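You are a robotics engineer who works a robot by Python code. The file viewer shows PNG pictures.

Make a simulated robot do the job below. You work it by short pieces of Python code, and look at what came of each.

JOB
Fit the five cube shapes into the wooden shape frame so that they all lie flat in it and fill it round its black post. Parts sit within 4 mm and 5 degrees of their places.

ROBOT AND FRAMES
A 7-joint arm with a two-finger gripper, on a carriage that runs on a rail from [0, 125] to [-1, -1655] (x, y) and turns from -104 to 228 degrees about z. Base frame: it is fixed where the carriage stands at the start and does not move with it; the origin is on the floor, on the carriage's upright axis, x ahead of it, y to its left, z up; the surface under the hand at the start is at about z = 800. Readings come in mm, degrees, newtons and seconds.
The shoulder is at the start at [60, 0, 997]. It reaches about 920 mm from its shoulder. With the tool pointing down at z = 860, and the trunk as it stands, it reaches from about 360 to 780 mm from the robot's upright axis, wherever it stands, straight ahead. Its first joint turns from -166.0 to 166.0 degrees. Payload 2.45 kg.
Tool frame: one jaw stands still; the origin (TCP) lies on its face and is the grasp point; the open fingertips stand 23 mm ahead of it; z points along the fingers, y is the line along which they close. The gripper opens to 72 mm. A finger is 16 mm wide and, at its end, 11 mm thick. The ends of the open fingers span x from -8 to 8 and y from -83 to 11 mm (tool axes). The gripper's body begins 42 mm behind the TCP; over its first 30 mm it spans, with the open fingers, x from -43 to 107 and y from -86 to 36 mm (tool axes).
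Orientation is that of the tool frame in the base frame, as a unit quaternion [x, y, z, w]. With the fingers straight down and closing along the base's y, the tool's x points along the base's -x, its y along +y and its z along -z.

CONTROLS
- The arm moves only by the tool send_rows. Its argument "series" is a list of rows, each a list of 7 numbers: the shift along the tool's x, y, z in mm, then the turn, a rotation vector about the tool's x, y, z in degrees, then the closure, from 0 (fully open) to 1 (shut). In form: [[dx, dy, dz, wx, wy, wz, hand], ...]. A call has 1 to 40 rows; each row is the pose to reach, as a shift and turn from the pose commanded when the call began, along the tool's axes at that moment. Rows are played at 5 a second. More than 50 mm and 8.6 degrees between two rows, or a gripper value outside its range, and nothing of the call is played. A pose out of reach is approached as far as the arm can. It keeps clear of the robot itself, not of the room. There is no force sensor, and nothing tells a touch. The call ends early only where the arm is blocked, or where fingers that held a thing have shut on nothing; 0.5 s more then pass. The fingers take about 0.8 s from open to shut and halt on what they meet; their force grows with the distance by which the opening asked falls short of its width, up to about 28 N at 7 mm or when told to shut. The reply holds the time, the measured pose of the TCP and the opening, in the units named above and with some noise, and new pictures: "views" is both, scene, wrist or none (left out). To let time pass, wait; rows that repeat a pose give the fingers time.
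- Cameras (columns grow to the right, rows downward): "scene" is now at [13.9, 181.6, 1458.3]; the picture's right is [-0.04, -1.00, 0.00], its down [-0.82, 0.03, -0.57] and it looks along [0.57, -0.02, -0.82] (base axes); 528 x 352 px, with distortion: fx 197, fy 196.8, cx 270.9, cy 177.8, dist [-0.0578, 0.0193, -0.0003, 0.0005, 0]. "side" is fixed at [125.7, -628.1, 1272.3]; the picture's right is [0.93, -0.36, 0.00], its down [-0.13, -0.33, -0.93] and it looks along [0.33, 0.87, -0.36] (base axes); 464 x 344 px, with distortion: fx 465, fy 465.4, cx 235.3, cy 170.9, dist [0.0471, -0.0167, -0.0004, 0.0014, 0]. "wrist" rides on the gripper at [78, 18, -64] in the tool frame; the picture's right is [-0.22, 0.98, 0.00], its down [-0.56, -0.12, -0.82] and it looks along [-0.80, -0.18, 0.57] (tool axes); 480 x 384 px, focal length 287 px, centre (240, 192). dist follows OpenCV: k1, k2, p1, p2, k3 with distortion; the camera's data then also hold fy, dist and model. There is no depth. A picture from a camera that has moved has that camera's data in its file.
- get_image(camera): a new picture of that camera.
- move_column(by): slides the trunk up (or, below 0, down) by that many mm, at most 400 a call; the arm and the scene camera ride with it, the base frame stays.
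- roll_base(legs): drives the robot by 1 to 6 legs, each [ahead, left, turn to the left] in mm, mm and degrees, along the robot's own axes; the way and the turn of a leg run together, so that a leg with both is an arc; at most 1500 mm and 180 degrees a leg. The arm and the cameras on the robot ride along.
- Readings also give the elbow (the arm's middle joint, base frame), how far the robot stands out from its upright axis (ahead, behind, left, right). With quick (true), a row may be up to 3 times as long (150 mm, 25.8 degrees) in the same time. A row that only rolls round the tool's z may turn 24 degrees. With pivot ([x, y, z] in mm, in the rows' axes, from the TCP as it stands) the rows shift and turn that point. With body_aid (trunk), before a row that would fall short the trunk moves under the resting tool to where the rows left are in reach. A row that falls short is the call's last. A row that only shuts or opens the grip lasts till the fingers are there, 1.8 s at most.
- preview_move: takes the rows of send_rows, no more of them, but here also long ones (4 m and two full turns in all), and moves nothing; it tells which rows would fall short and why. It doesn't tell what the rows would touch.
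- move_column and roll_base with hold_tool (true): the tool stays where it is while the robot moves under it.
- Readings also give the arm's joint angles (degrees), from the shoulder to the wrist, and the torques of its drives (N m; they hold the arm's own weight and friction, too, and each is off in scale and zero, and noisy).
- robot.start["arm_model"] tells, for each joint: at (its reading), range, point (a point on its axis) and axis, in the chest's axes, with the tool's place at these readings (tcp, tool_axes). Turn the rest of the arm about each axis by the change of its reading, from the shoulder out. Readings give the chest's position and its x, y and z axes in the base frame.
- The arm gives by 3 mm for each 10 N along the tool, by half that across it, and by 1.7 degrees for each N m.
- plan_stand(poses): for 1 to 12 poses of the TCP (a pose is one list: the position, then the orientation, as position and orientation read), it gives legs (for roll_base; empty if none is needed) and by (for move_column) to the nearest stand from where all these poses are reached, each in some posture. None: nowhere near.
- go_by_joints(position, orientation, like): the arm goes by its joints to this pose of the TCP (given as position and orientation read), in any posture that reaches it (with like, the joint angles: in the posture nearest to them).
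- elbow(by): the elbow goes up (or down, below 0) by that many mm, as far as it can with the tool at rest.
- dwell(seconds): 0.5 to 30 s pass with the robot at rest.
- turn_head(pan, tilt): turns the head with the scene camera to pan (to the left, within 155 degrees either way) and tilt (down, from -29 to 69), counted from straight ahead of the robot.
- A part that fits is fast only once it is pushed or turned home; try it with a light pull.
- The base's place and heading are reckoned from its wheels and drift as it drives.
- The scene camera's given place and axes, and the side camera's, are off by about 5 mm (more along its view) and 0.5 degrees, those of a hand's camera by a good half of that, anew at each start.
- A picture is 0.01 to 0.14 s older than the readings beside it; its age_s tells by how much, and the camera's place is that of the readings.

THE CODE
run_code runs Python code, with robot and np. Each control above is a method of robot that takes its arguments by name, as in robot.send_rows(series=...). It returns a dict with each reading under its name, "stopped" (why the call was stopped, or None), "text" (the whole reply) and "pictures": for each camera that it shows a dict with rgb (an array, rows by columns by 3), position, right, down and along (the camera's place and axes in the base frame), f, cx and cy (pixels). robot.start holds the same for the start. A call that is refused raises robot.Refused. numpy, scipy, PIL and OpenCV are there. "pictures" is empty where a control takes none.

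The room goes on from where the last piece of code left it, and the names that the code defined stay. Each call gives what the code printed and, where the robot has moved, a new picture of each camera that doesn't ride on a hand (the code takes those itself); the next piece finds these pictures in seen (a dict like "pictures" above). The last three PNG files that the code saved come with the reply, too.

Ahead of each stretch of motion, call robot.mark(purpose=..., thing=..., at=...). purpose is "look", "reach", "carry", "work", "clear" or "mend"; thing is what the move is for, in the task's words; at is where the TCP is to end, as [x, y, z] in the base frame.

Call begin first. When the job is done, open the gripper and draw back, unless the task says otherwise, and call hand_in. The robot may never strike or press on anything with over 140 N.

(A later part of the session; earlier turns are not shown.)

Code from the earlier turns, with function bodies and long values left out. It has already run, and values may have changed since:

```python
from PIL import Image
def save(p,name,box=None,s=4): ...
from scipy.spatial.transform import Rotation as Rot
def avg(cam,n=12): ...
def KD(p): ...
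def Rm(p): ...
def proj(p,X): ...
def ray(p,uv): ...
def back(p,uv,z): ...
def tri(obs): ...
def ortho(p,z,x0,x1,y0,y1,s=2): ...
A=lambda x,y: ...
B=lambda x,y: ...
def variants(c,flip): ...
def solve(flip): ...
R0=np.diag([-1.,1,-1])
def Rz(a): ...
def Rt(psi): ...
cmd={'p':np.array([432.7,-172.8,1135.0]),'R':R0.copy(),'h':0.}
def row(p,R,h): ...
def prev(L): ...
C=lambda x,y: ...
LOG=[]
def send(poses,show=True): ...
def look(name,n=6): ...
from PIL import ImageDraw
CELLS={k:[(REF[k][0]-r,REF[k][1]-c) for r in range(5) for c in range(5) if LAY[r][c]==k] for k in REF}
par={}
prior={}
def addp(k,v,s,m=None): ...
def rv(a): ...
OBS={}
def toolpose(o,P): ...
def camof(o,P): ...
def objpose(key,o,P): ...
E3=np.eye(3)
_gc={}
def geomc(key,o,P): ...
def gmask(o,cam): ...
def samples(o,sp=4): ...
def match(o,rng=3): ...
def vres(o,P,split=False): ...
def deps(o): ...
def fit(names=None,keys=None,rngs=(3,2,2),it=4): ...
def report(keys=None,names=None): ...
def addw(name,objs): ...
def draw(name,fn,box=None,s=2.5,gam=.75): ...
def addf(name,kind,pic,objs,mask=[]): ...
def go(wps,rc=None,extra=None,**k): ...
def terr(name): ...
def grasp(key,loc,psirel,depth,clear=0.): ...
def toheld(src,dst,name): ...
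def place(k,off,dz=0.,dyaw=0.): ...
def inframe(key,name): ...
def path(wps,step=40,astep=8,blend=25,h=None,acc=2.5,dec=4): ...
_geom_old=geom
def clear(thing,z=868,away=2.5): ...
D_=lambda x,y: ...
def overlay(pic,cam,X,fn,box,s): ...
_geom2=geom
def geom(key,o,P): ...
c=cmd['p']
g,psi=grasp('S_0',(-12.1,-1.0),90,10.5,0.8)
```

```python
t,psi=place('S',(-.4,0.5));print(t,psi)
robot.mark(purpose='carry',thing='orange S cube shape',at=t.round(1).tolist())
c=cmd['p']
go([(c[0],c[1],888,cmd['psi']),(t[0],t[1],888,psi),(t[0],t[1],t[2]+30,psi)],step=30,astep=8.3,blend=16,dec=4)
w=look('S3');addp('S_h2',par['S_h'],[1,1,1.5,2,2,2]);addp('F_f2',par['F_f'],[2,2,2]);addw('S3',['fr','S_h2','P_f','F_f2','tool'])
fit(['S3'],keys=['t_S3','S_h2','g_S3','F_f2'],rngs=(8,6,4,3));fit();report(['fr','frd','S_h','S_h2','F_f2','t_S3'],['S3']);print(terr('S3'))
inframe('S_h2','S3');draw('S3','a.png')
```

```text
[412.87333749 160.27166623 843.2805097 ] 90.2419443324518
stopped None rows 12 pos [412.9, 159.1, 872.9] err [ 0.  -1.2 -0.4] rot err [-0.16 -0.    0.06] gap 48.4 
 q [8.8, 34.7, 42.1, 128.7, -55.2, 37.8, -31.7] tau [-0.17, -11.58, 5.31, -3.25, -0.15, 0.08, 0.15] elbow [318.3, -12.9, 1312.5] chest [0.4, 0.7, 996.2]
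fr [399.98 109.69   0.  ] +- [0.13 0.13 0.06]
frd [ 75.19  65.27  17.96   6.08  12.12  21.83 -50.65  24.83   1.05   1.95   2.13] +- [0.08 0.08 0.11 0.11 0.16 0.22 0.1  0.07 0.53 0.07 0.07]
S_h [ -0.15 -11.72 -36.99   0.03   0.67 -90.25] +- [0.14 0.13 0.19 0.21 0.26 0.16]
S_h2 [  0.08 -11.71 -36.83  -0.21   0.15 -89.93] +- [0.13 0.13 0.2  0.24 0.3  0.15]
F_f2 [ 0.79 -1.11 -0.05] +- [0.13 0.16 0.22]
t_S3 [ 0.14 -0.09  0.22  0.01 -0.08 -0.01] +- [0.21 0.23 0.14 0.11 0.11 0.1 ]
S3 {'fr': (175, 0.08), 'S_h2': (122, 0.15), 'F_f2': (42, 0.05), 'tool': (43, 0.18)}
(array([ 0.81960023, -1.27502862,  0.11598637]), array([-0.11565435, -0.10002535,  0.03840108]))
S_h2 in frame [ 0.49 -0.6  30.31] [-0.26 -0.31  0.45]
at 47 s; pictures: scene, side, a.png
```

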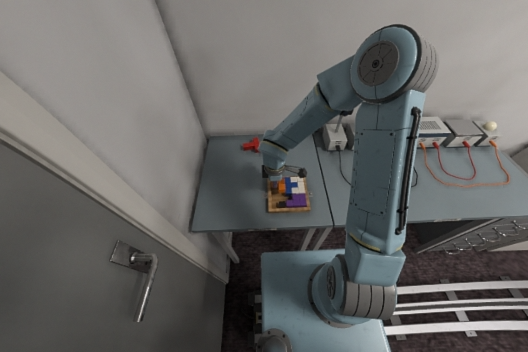

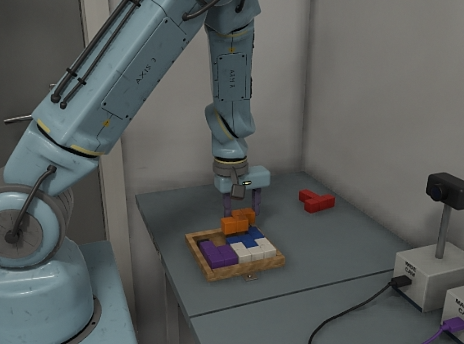

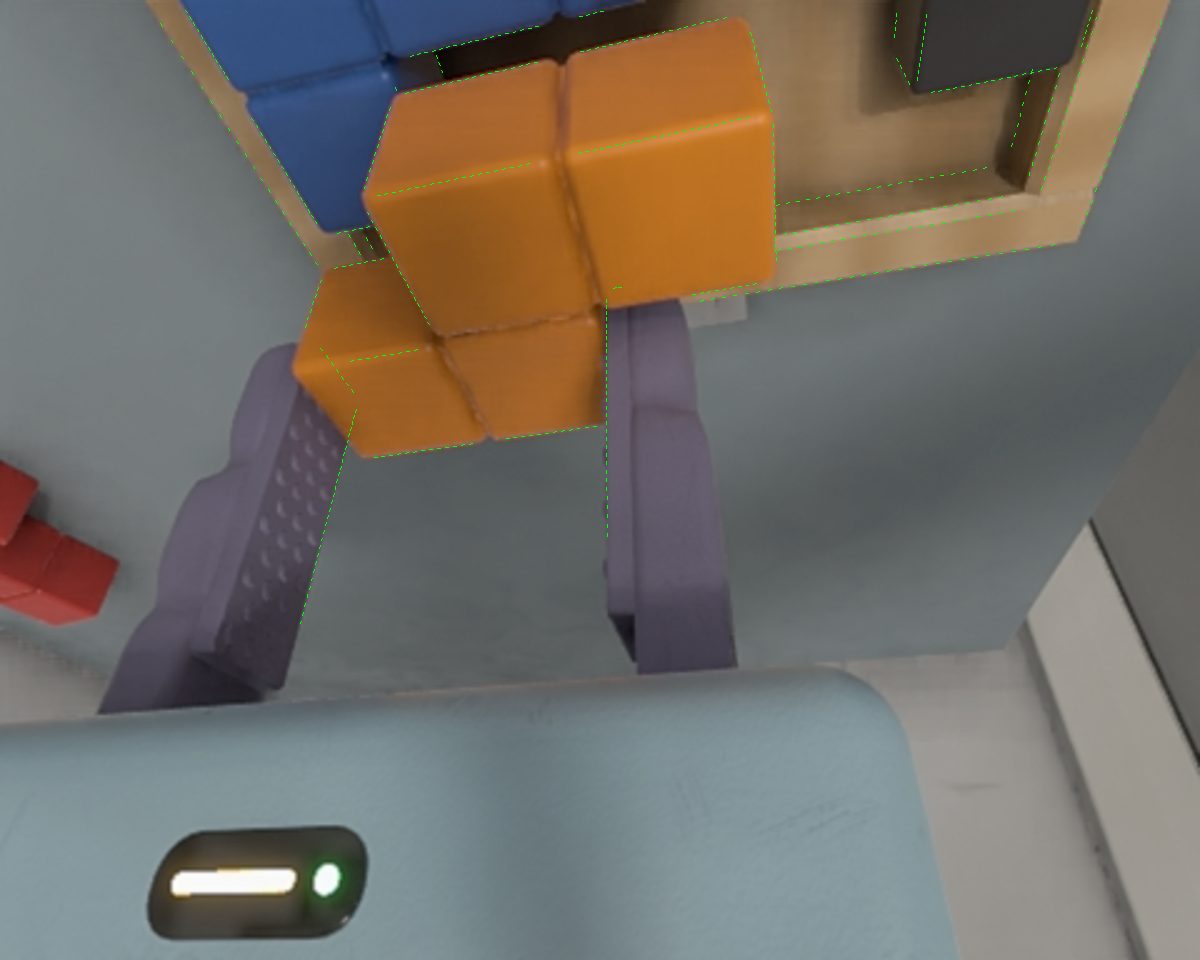

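```python
c=cmd['p']+[-.2,0.1,-12]
go([(c[0],c[1],cmd['p'][2]-2,cmd['psi']-.4),(*c,cmd['psi']-.4)],step=4,dec=2,acc=1.5,blend=1,rc=[.05,.15,.1])
w=look('S4');addp('S_h3',par['S_h2'],[1,1,1.5,3,3,2]);addw('S4',['fr','S_h3','P_f','F_f2','T_0','tool'])
fit(['S4'],keys=['t_S4','g_S4','S_h3'],rngs=(8,6,4,3,2));report(['S_h2','S_h3','t_S4'],['S4']);print(terr('S4'))
d,a=inframe('S_h3','S4');draw('S4','a.png')
if abs(par['S_h3']-par['S_h2']).max()<.7 and d[2]<20:
    c=cmd['p']-d
    go([(*(c+[0.3,-.6,10]),cmd['psi']),(*(c+[0.4,-.7,0.2]),cmd['psi'])],step=6,dec=3,acc=1.5,blend=2)
    w=look('S5');addp('S_h4',par['S_h2'],[1,1,1.5,3,3,2]);addw('S5',['fr','S_h4','P_f','F_f2','T_0','tool'])
    fit(['S5'],keys=['t_S5','g_S5','S_h4'],rngs=(6,4,3,2));report(['S_h4','t_S5'],['S5']);print(terr('S5'))
    d,a=inframe('S_h4','S5');draw('S5','a.png')
```

```text
stopped None rows 5 pos [411.1, 160.0, 861.8] err [-1.6 -0.4  0.5] rot err [-0.13 -0.23 -0.1 ] gap 48.4 
 q [6.9, 35.9, 40.1, 129.0, -56.7, 35.8, -28.6] tau [-0.34, -11.62, 4.91, -2.88, -0.14, 0.09, 0.19] elbow [322.8, -8.6, 1307.9] chest [0.3, 0.7, 996.2]
S_h2 [  0.08 -11.71 -36.83  -0.21   0.15 -89.93] +- [0.13 0.13 0.2  0.24 0.3  0.15]
S_h3 [  0.06 -11.73 -36.82  -0.28   0.16 -89.96] +- [0.1  0.13 0.12 0.24 0.3  0.17]
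t_S4 [ 0.21  0.4  -0.41 -0.01 -0.06  0.02] +- [0.08 0.08 0.05 0.07 0.05 0.03]
S4 {'fr': (184, 0.09), 'S_h3': (94, 0.1), 'F_f2': (41, 0.07), 'T_0': (25, 0.18), 'tool': (43, 0.19)}
(array([-0.24048478,  0.11918115,  0.16351423]), array([-0.09849094, -0.28709528, -0.08057254]))
S_h3 in frame [-0.72  0.81 18.38] [-0.21 -0.42 -0.1 ]
stopped None rows 5 pos [413.9, 159.8, 843.0] err [ 0.1  0.9 -0.1] rot err [-0.13 -0.23 -0.1 ] gap 48.4 
 q [4.8, 37.9, 37.0, 129.2, -59.2, 33.1, -25.4] tau [1.25, -11.21, 4.56, -2.94, -0.06, 0.12, 0.16] elbow [335.1, 2.1, 1298.2] chest [0.2, 0.7, 996.3]
S_h4 [  0.01 -11.91 -36.63  -0.3   -0.17 -90.35] +- [0.14 0.28 0.16 0.42 0.3  0.36]
t_S5 [-0.55 -0.25 -0.01 -0.08 -0.07  0.05] +- [0.05 0.03 0.04 0.04 0.04 0.03]
S5 {'fr': (199, 0.09), 'S_h4': (90, 0.13), 'P_f': (15, 0.18), 'F_f2': (94, 0.08), 'T_0': (18, 0.24), 'tool': (45, 0.22)}
(array([-0.16517106,  0.00853629,  0.20046632]), array([-0.17237183, -0.2718571 , -0.0374887 ]))
S_h4 in frame [ 0.65 -0.9   0.42] [ 0.04 -0.43 -0.45]
at 49 s; pictures: scene, side, a.png
```

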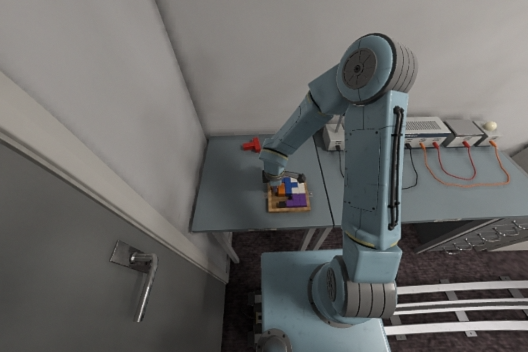

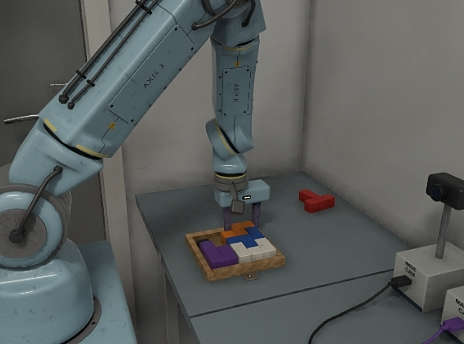

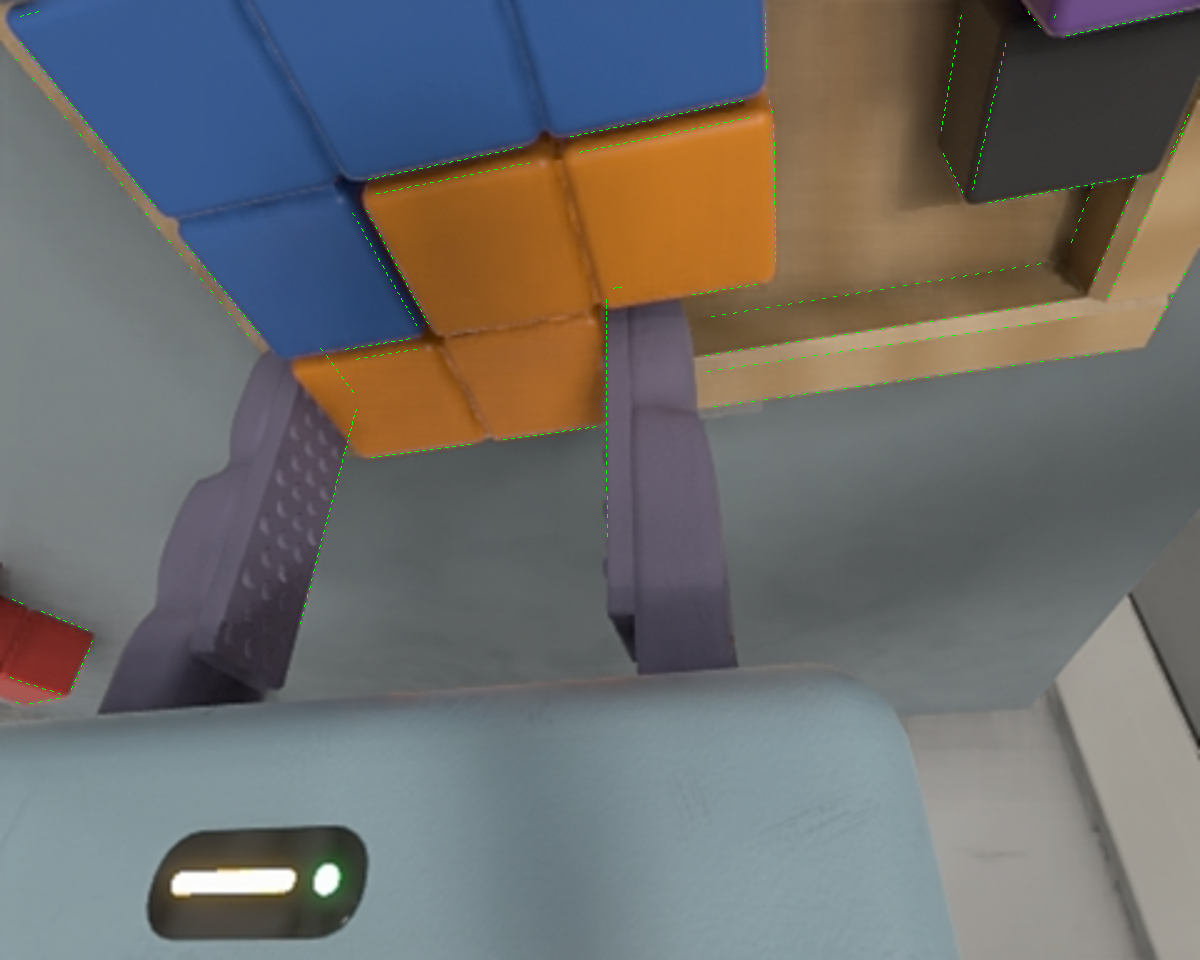

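```python
robot.mark(purpose='clear',thing='orange S cube shape',at=[411,159,868])
send([(cmd['p']+[0,0,-.2],cmd['R'],1-55/72)])
w=look('S6');addp('S_f',[.8,-.8,0],[3,3,3]);addw('S6',['fr','P_f','F_f2','S_f','T_0','tool'])
fit(['S6'],keys=['t_S6','g_S6','S_f'],rngs=(6,4,3,2));report(['S_f','t_S6'],['S6'])
clear('orange S cube shape',away=3)
w=look('S7');addp('S_f2',par['S_f'],[3,3,3]);addw('S7',['fr','P_f','F_f2','S_f2','T_0','tool']);prior['t_S7']=(np.zeros(6),np.array([1,1,2,.2,.2,.2]));fit(['S7'],keys=['t_S7','S_f2'],rngs=(8,6,4,3,2));report(['S_f2','t_S7'],['S7']);draw('S7','a.png')
LEAN=-6.;cmd['lean']=0.
def RT(psi,lean): return Rt(psi)@rv([0,lean,0])
def go(wps,rc=None,extra=None,lean=None,dry=False,**k):
    L,psi=path(wps,**k);rc0=cmd['rc'];rc=rc0 if rc is None else np.array(rc,float);n=len(L);l0=cmd['lean'];l1=l0 if lean is None else lean
    L=[(p,rv(rc0+(rc-rc0)*min(1,(i+1)/min(n,2)))@R@rv([0,l0+(l1-l0)*min(1,(i+1)/(.6*n)),0]),h) for i,(p,R,h) in enumerate(L)]
    if extra is not None: L+=[(L[-1][0],L[-1][1],h) for h in extra]
    if dry: return L
    r=send(L);cmd['psi']=psi;cmd['rc']=rc;cmd['lean']=l1;return r
def graspT(clr):
    p,R=objpose('T_0',None,par);psi=par['T_0'][2]-180
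    return p+R@np.array([-25+1.0+2.0,12.85,40.8])+Rt(psi)[:,1]*clr,psi
g,psi=graspT(3.5);print(g,psi)
print(robot.preview_move(series=[row(p,RT(a,LEAN),0) for p,a in[((g[0],g[1],885),psi),(g,psi),((g[0],g[1],890),psi),((520,200,890),95),((353,147,890),180),((353,147,846),180)]])['text'])
R_=RT(psi,LEAN);print('far corners',(g+np.array([[-43,-86,-42],[-43,-30,-42],[-55,-10,-160],[-8,-60,23]])@R_.T).round())
```

```text
stopped None rows 1 pos [413.5, 159.6, 842.3] err [-0.3  0.7 -0.6] rot err [-0.21 -0.15 -0.1 ] gap 54.9 
 q [4.8, 38.0, 36.9, 129.2, -59.3, 33.0, -25.3] tau [-0.34, -11.88, 4.6, -3.06, -0.23, -0.05, 0.2] elbow [335.2, 0.1, 1297.5] chest [0.2, 0.7, 996.2]
S_f [ 0.88 -0.86  0.18] +- [0.09 0.08 0.16]
t_S6 [-0.28 -0.05 -0.26  0.06 -0.02  0.02] +- [0.05 0.04 0.04 0.05 0.05 0.04]
S6 {'fr': (205, 0.1), 'P_f': (18, 0.25), 'F_f2': (96, 0.09), 'S_f': (85, 0.18), 'T_0': (6, 0.08), 'tool': (47, 0.2)}
stopped None rows 3 pos [410.7, 159.9, 867.9] err [-0.1  1.  -0.1] rot err [-0.13 -0.23 -0.1 ] gap 54.9 
 q [7.5, 35.0, 40.8, 129.2, -55.5, 36.4, -29.9] tau [1.19, -11.27, 5.09, -3.48, -0.01, 0.13, 0.15] elbow [318.2, -9.8, 1312.3] chest [0.4, 0.8, 996.2]
S_f2 [ 1.2  -1.34  0.27] +- [0.09 0.08 0.16]
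t_S7 [-0.01  0.03 -0.52  0.56  0.21  0.07] +- [0.08 0.06 0.05 0.07 0.05 0.06]
S7 {'fr': (246, 0.19), 'F_f2': (60, 0.22), 'S_f2': (69, 0.16), 'T_0': (19, 0.36), 'tool': (52, 0.77)}
[681.28622442 247.95091886 841.00343657] 10.617002009497241
every row is in reach
far corners [[ 735.  170.  887.]
 [ 725.  226.  887.]
 [ 720.  245. 1006.]
 [ 703.  191.  819.]]
at 51 s; pictures: scene, side, a.png
```

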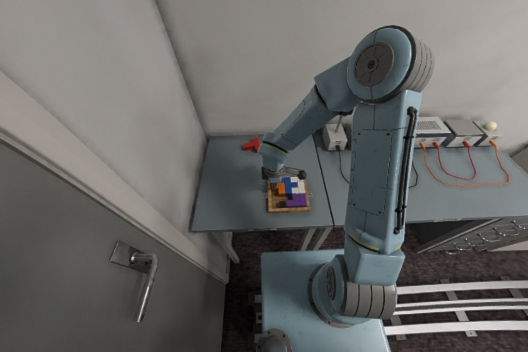

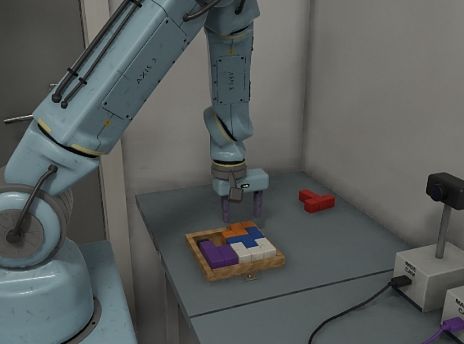

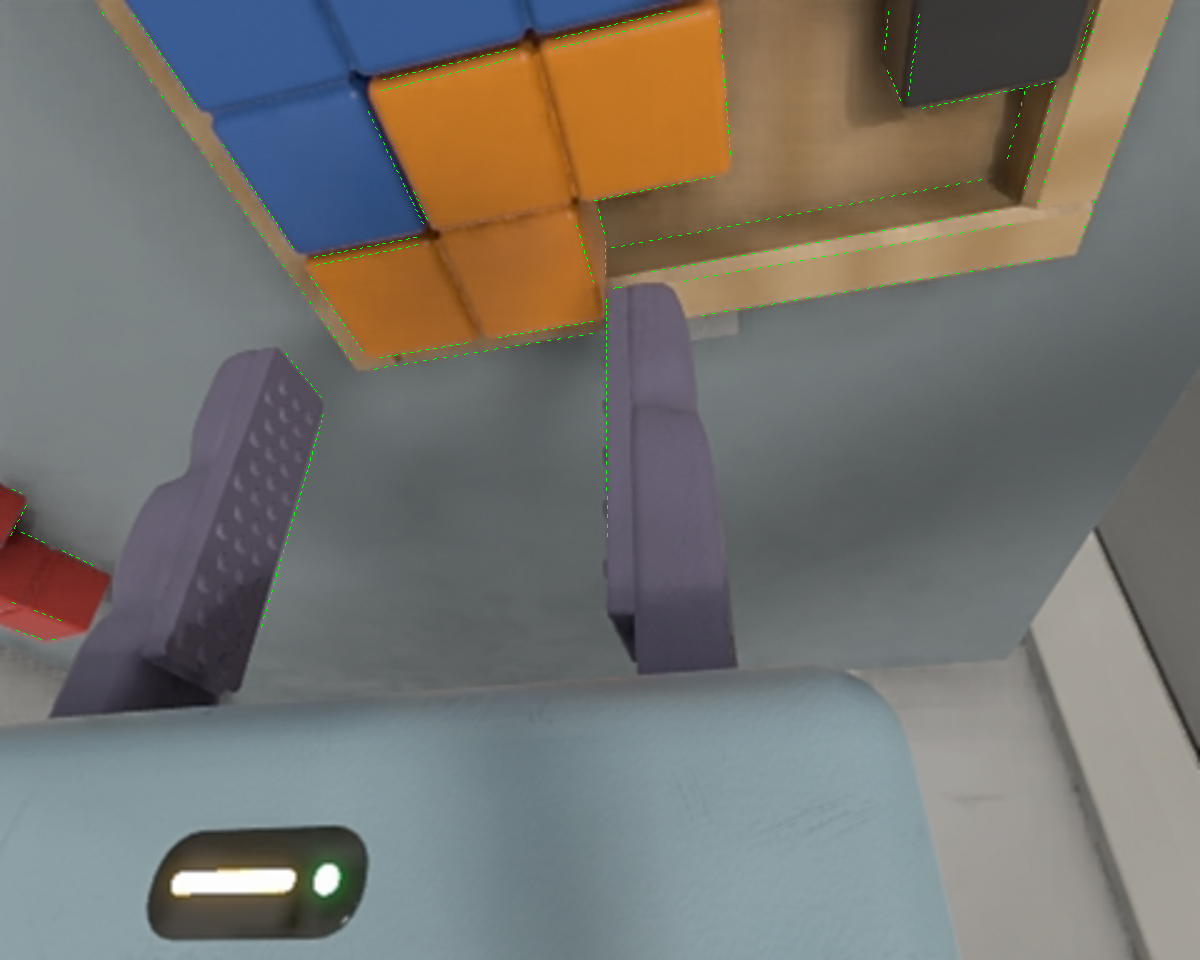

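```python
OS7=OBS.pop('S7')
c=cmd['p']
W=[(c[0]+24,c[1]+8,884,cmd['psi']-9),(g[0]-60,g[1]-19,884,psi),(g[0]-10,g[1]-3,880,psi),(g[0],g[1],860,psi)]
kw=dict(step=32,astep=8.3,blend=20,acc=2,dec=4,h=1-38/72,lean=LEAN,rc=[0,.1,.1])
L=go(W,dry=True,**kw)
BX=np.array([[x,y,z] for x in(-43,107) for y in(-86,36) for z in(-42,-72)])
mx=max((p+BX@R.T)[:,0].max() for p,R,h in L);print(len(L),mx)
assert mx<738
robot.mark(purpose='reach',thing='red T cube shape',at=g.round(1).tolist())
go(W,**kw)
w=look('T1');addw('T1',['T_0','tool'])
fit(['T1'],keys=['t_T1','g_T1'],rngs=(8,6,4,3));report(['t_T1'],['T1']);print(terr('T1'));draw('T1','a.png')
```

```text
15 735.0642032891576
stopped None rows 15 pos [683.7, 248.0, 859.8] err [ 2.4  0.  -0.2] rot err [-0.01  0.14 -0.02] gap 38.2 
 q [-11.5, 58.4, 21.8, 66.7, -41.6, 62.7, 9.1] tau [0.04, -18.92, 3.85, -5.15, -0.1, -0.01, 0.18] elbow [412.0, 88.7, 1180.9] chest [0.3, 0.7, 996.4]
t_T1 [ 0.29  0.19  0.55  0.14 -0.14 -0.41] +- [0.14 0.12 0.11 0.13 0.12 0.1 ]
T1 {'T_0': (106, 0.44), 'tool': (53, 0.12)}
(array([ 1.42832714, -0.4888005 ,  0.65911383]), array([ 0.08419533,  0.00637441, -0.45186591]))
at 54 s; pictures: scene, side, a.png
```

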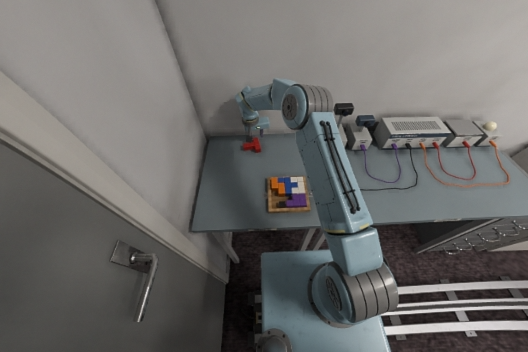

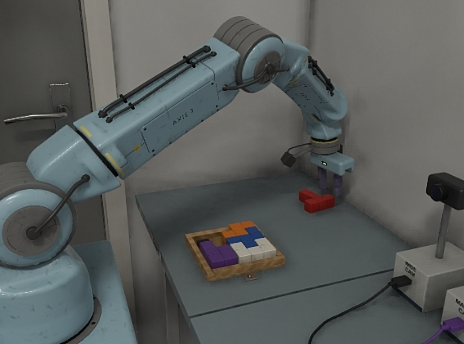

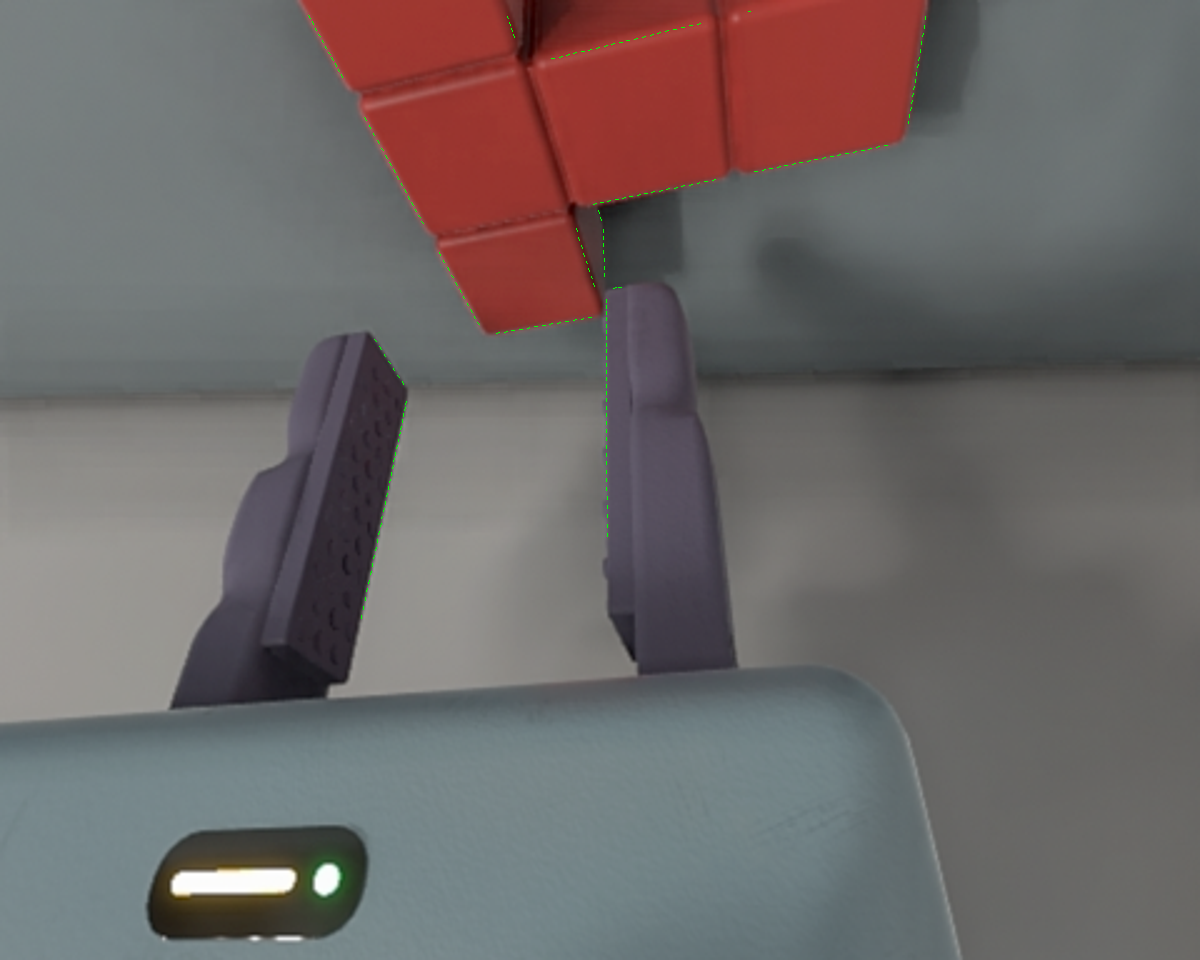

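```python
fit();report(['T_0','t_T1','S_f','F_f2'],['T1']);print(terr('T1'))
g,psi=graspT(.6);g[2]-=.4;print(g,psi)
go([(*g,psi)],step=9,dec=3,acc=1.5,extra=[1.0])
def toheld(src,dst,name):
    o=OBS[name];p,R=objpose(src,o,par);tp,tR=toolpose(o,par);G=tR@R0;M=G.T@R
    yaw=np.degrees(np.arctan2(M[1,0],M[0,0]));a=Rot.from_matrix(M@Rz(-yaw)).as_rotvec(degrees=True)
    addp(dst,[*(G.T@(p-tp)),a[0],a[1],yaw+a[2]],[3,3,.6,.7,.7,2])
w=look('T2');addw('T2',['T_h','tool']);toheld('T_0','T_h','T2');print(par['T_h'])
fit(['T2'],keys=['T_h','g_T2'],rngs=(6,4,3,2));report(['T_h','g_T2'],['T2']);print(terr('T2'),objpose('T_h',OBS['T2'],par)[0])
draw('T2','a.png')
```

```text
T_0 [657.87 253.08 190.82] +- [0.29 0.24 0.11]
t_T1 [ 0.2   0.21  0.64  0.1  -0.05 -0.21] +- [0.3  0.27 0.16 0.13 0.12 0.12]
S_f [ 0.89 -0.86  0.17] +- [0.1  0.1  0.16]
F_f2 [ 0.82 -1.12  0.01] +- [0.06 0.06 0.07]
T1 {'T_0': (103, 0.17), 'tool': (53, 0.12)}
(array([ 1.33475862, -0.46254682,  0.75058154]), array([ 0.04501921,  0.09831534, -0.25728031]))
[681.77885286 245.17913086 840.57851944] 10.824644028310132
stopped None rows 5 pos [682.1, 244.7, 840.5] err [ 0.3 -0.5 -0.1] rot err [-0.04  0.25  0.22] gap 23.4 
 q [-11.2, 59.9, 21.6, 67.3, -41.5, 60.3, 9.5] tau [-0.45, -19.19, 4.28, -5.53, -0.12, 0.13, 0.11] elbow [415.9, 87.3, 1167.7] chest [0.3, 0.7, 996.4]
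[-26.05262911  13.0237984  -38.39033408   0.06246426   5.63161072 179.64905635]
T_h [-27.16  13.66 -38.     0.08   6.33 180.07] +- [0.1  0.06 0.09 0.29 0.27 0.21]
g_T2 [-0.09] +- [0.06]
T2 {'T_h': (119, 0.19), 'tool': (49, 0.39)}
(array([ 0.34539275, -0.53932438,  0.37580294]), array([-0.13156908,  0.24959599,  0.247787  ])) [656.63164809 253.48024229 800.4618834 ]
at 56 s; pictures: scene, side, a.png
```

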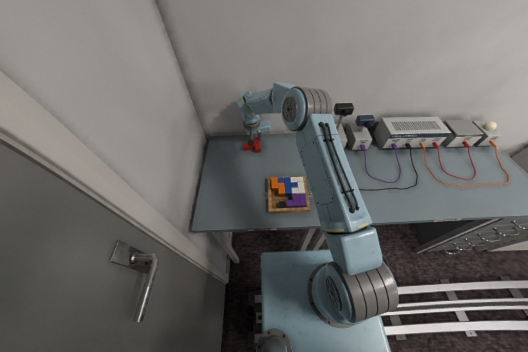

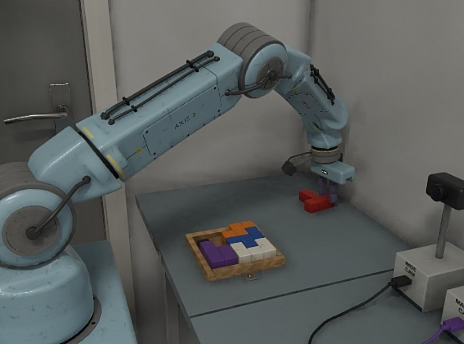

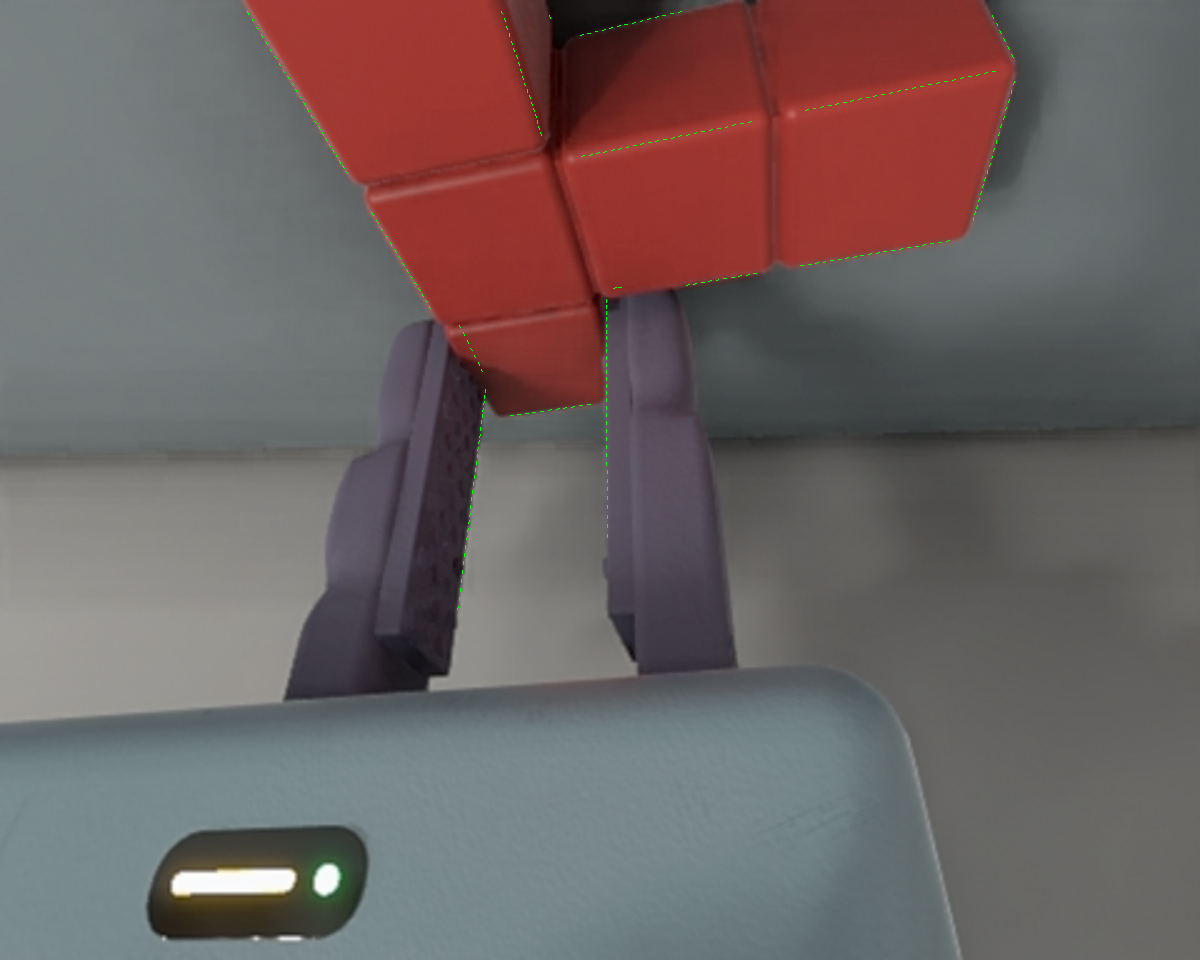

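```python
def placeT(key,off,dz=0.):
    fp,fR=objpose('fr',None,par);pt=par['cube'][0];h=par[key]
    p=fp+fR@np.array([-pt+off[0],pt+off[1],par['frd'][3]+dz]);psi=par['fr'][2]-h[5]+360
    return p-(RT(psi,LEAN)@R0)@h[:3],psi
t,psi=placeT('T_h',(0.1,0.5));print(t,psi)
c=cmd['p']
W=[(c[0]-2,c[1],893,cmd['psi']),(c[0]-50,c[1]-14,895,cmd['psi']+8),(t[0],t[1],895,psi),(t[0],t[1],t[2]+33,psi)]
kw=dict(step=28,astep=8.3,blend=18,dec=4,rc=[0.05,.15,.1])
L=go(W,dry=True,**kw);mx=max((p+BX@R.T)[:,0].max() for p,R,h in L);print(len(L),mx);assert mx<738
pv=robot.preview_move(series=[row(*l) for l in L])['text'];print(pv);assert 'every row' in pv
robot.mark(purpose='carry',thing='red T cube shape',at=t.round(1).tolist())
go(W,**kw)
w=look('T3');addp('T_h2',par['T_h'],[1,1,2,3,4,2]);addw('T3',['fr','T_h2','P_f','F_f2','S_f','U_f','tool'])
fit(['T3'],keys=['t_T3','T_h2','g_T3'],rngs=(8,6,4,3,2));report(['T_h','T_h2','t_T3'],['T3']);print(terr('T3'))
inframe('T_h2','T3');draw('T3','a.png')
```

```text
[352.11015865 148.86247469 846.9218123 ] 179.93139811239524
26 735.4317761307979
every row is in reach
stopped None rows 26 pos [352.0, 148.4, 878.2] err [-0.1 -0.5 -1.7] rot err [ 0.17 -0.08 -0.27] gap 23.4 
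 q [23.6, 41.8, 64.1, 136.4, -67.1, 49.4, -110.6] tau [0.17, -10.39, 7.58, -2.5, 0.04, 0.03, 0.16] elbow [333.8, -79.8, 1288.7] chest [0.3, 0.7, 996.4]
T_h [-27.16  13.66 -38.     0.08   6.33 180.07] +- [0.1  0.06 0.09 0.29 0.27 0.21]
T_h2 [-27.07  13.71 -38.2    0.12   6.43 180.23] +- [0.09 0.06 0.09 0.29 0.3  0.18]
t_T3 [-0.33  0.    0.32 -0.03  0.03 -0.03] +- [0.38 0.5  0.39 0.14 0.15 0.14]
T3 {'T_h2': (136, 0.29), 'P_f': (16, 0.07), 'tool': (45, 0.2)}
(array([-0.02313984, -0.41788709, -0.54571579]), array([ 0.14529889,  0.00705942, -0.23197708]))
T_h2 in frame [-0.17  0.12 32.15] [ 0.07 -0.27  0.04]
at 62 s; pictures: scene, side, a.png
```

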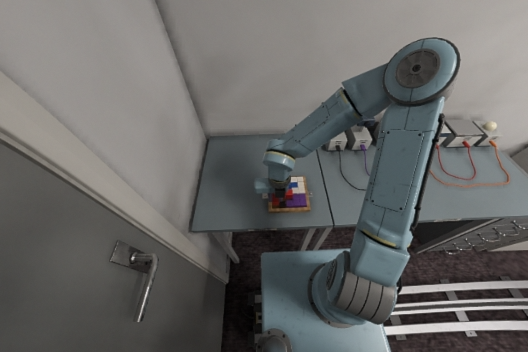

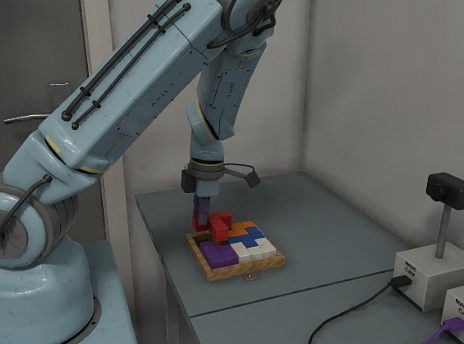

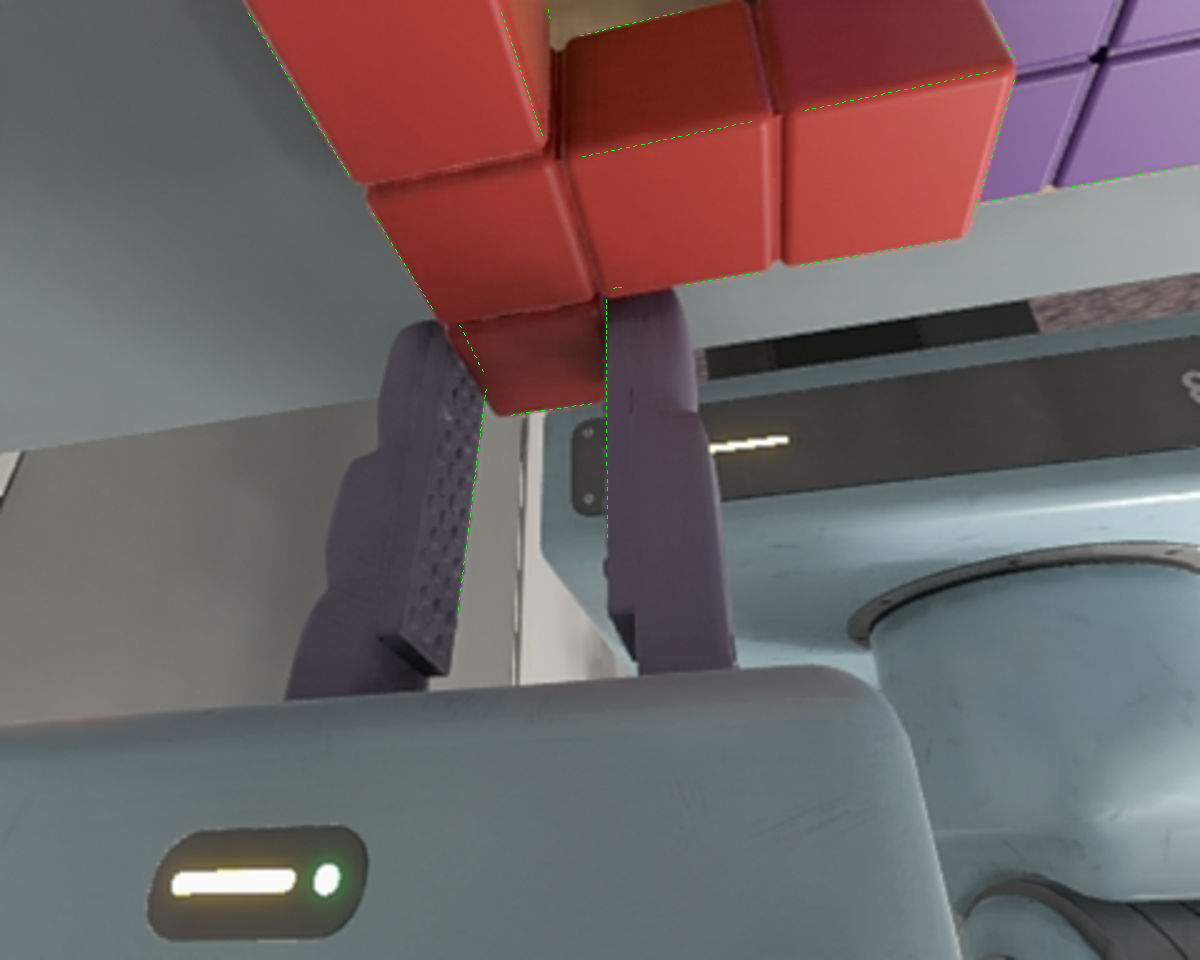

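```python
def grooves(name,key,fn,box,s):
    o=OBS[name];cam=camof(o,par);im=Image.fromarray(o['pic']['rgb']).crop(box);im=im.resize((int(im.width*s),int(im.height*s)),Image.BICUBIC);d=ImageDraw.Draw(im)
    for k in key:
        p,R=objpose(k,o,par);cs_=CELLS[k[0]];pt=par['cube'][0];z=par['cube'][2]-1.0
        for i,j in cs_:
            for di,dj in((1,0),(0,1)):
                if (i+di,j+dj) in cs_:
                    X=np.array([[(i+di/2)*pt+dj*u,(j+dj/2)*pt+di*u,z] for u in np.linspace(-12.5,12.5,11)])
                    for uv in proj(cam,p+X@R.T):
                        c=(uv+.5-box[:2])*s-.5;d.ellipse([*(c-1.5),*(c+1.5)],fill=(0,255,0))
    im.save(fn)
grooves('T3',['P_f','T_h2'],'a.png',(280,0,480,120),7)
addf('sdT','side',avg('side',10),['fr','P_f','U_f','F_f2','S_f','T_f']);addf('scT','scene',avg('scene',10),['fr','P_f','U_f','F_f2','S_f','T_f'])
addp('T_f',[-.17,.12,0,32.15,.07,-.27],[2,2,.3,.5,.3,.3])
fit(['sdT'],keys=['T_f'],rngs=(2,2));report(['T_f'],['sdT'])
draw('sdT','b.png',(175,195,300,290),9)
OsdT=OBS.pop('sdT');OBS.pop('scT');None
```

```text
T_f [-0.33 -0.06 -0.02 32.11  0.05 -0.26] +- [0.62 1.26 0.29 0.46 0.3  0.3 ]
sdT {'fr': (100, 0.18), 'P_f': (20, 0.37), 'U_f': (20, 0.34), 'F_f2': (2, 0.74), 'S_f': (7, 0.09), 'T_f': (47, 0.22)}
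at 62 s; pictures: a.png, b.png
```

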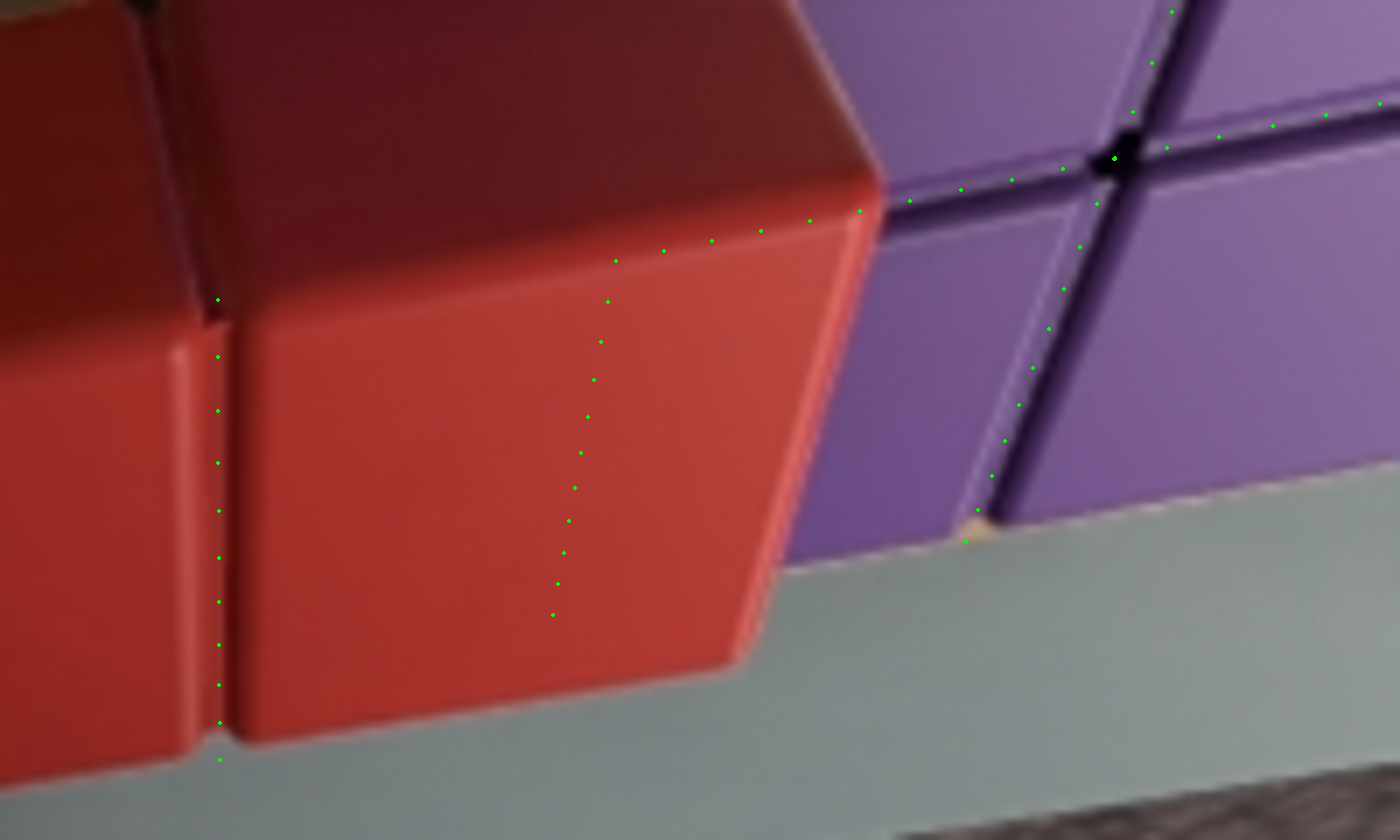

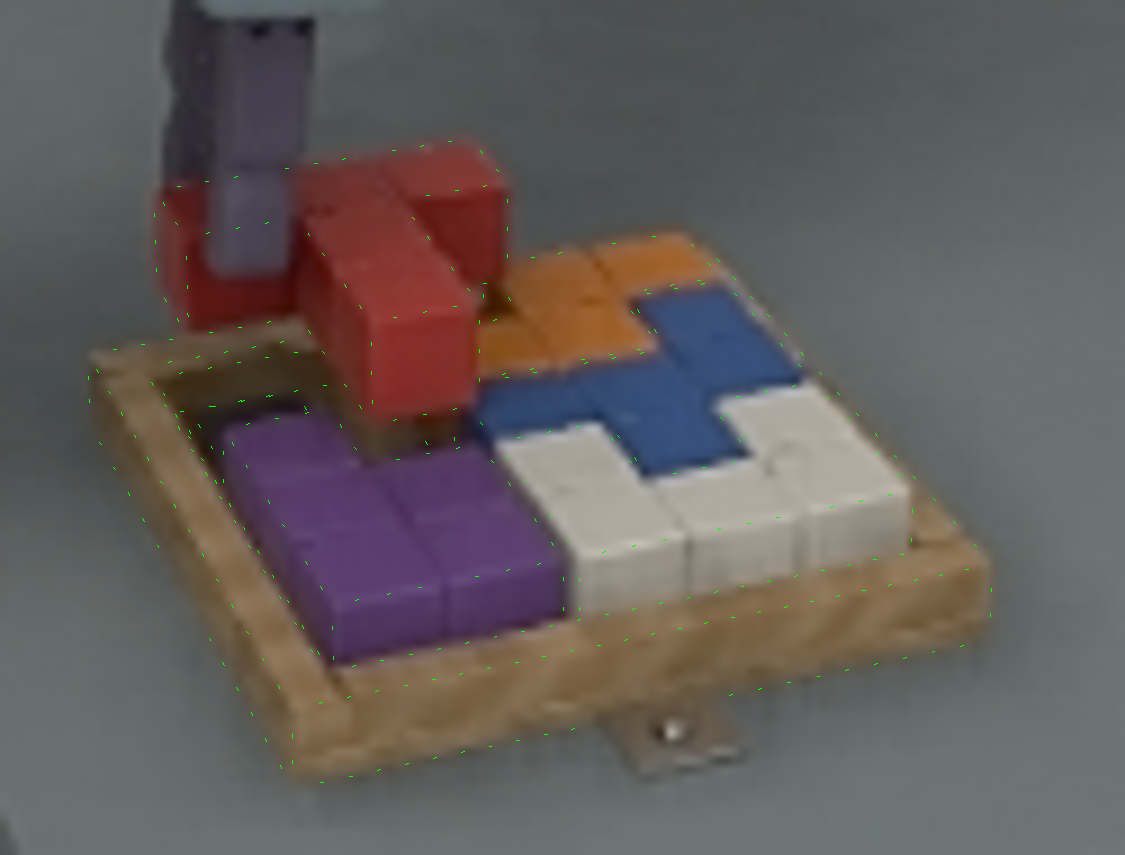

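```python
c=cmd['p']+[.15,0.25,-11.5]
go([(c[0],c[1],cmd['p'][2]-2,cmd['psi']),(*c,cmd['psi'])],step=4,dec=2,acc=1.5,blend=1)
w=look('T4');addp('T_h3',par['T_h2'],[1,1,2,3,4,2]);addw('T4',['fr','T_h3','P_f','F_f2','S_f','U_f','tool'])
fit(['T4'],keys=['t_T4','g_T4','T_h3'],rngs=(8,6,4,3,2));report(['T_h2','T_h3','t_T4'],['T4']);print(terr('T4'))
d,a=inframe('T_h3','T4');draw('T4','a.png');grooves('T4',['P_f','T_h3'],'b.png',(280,0,480,120),6)
```

```text
stopped None rows 4 pos [353.2, 149.1, 867.8] err [ 0.9 -0.  -0.6] rot err [ 0.16 -0.08 -0.39] gap 23.4 
 q [22.2, 42.7, 62.1, 136.7, -68.9, 48.0, -108.5] tau [0.11, -10.82, 7.61, -2.15, 0.05, -0.02, 0.19] elbow [340.6, -77.6, 1284.3] chest [0.3, 0.7, 996.4]
T_h2 [-27.07  13.71 -38.2    0.12   6.43 180.23] +- [0.09 0.06 0.09 0.29 0.3  0.18]
T_h3 [-27.08  13.7  -38.08   0.37   6.23 180.21] +- [0.11 0.05 0.09 0.27 0.29 0.17]
t_T4 [-0.19  0.    0.42 -0.01  0.03 -0.  ] +- [0.18 0.5  0.28 0.12 0.13 0.12]
T4 {'fr': (7, 0.08), 'T_h3': (128, 0.26), 'P_f': (33, 0.08), 'S_f': (6, 0.06), 'tool': (46, 0.22)}
(array([ 0.24714568, -0.01848812,  0.35331278]), array([ 0.16230846, -0.08536468, -0.27184954]))
T_h3 in frame [ 0.33  0.77 21.71] [-0.16 -0.16 -0.01]
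at 63 s; pictures: scene, side, a.png, b.png
```

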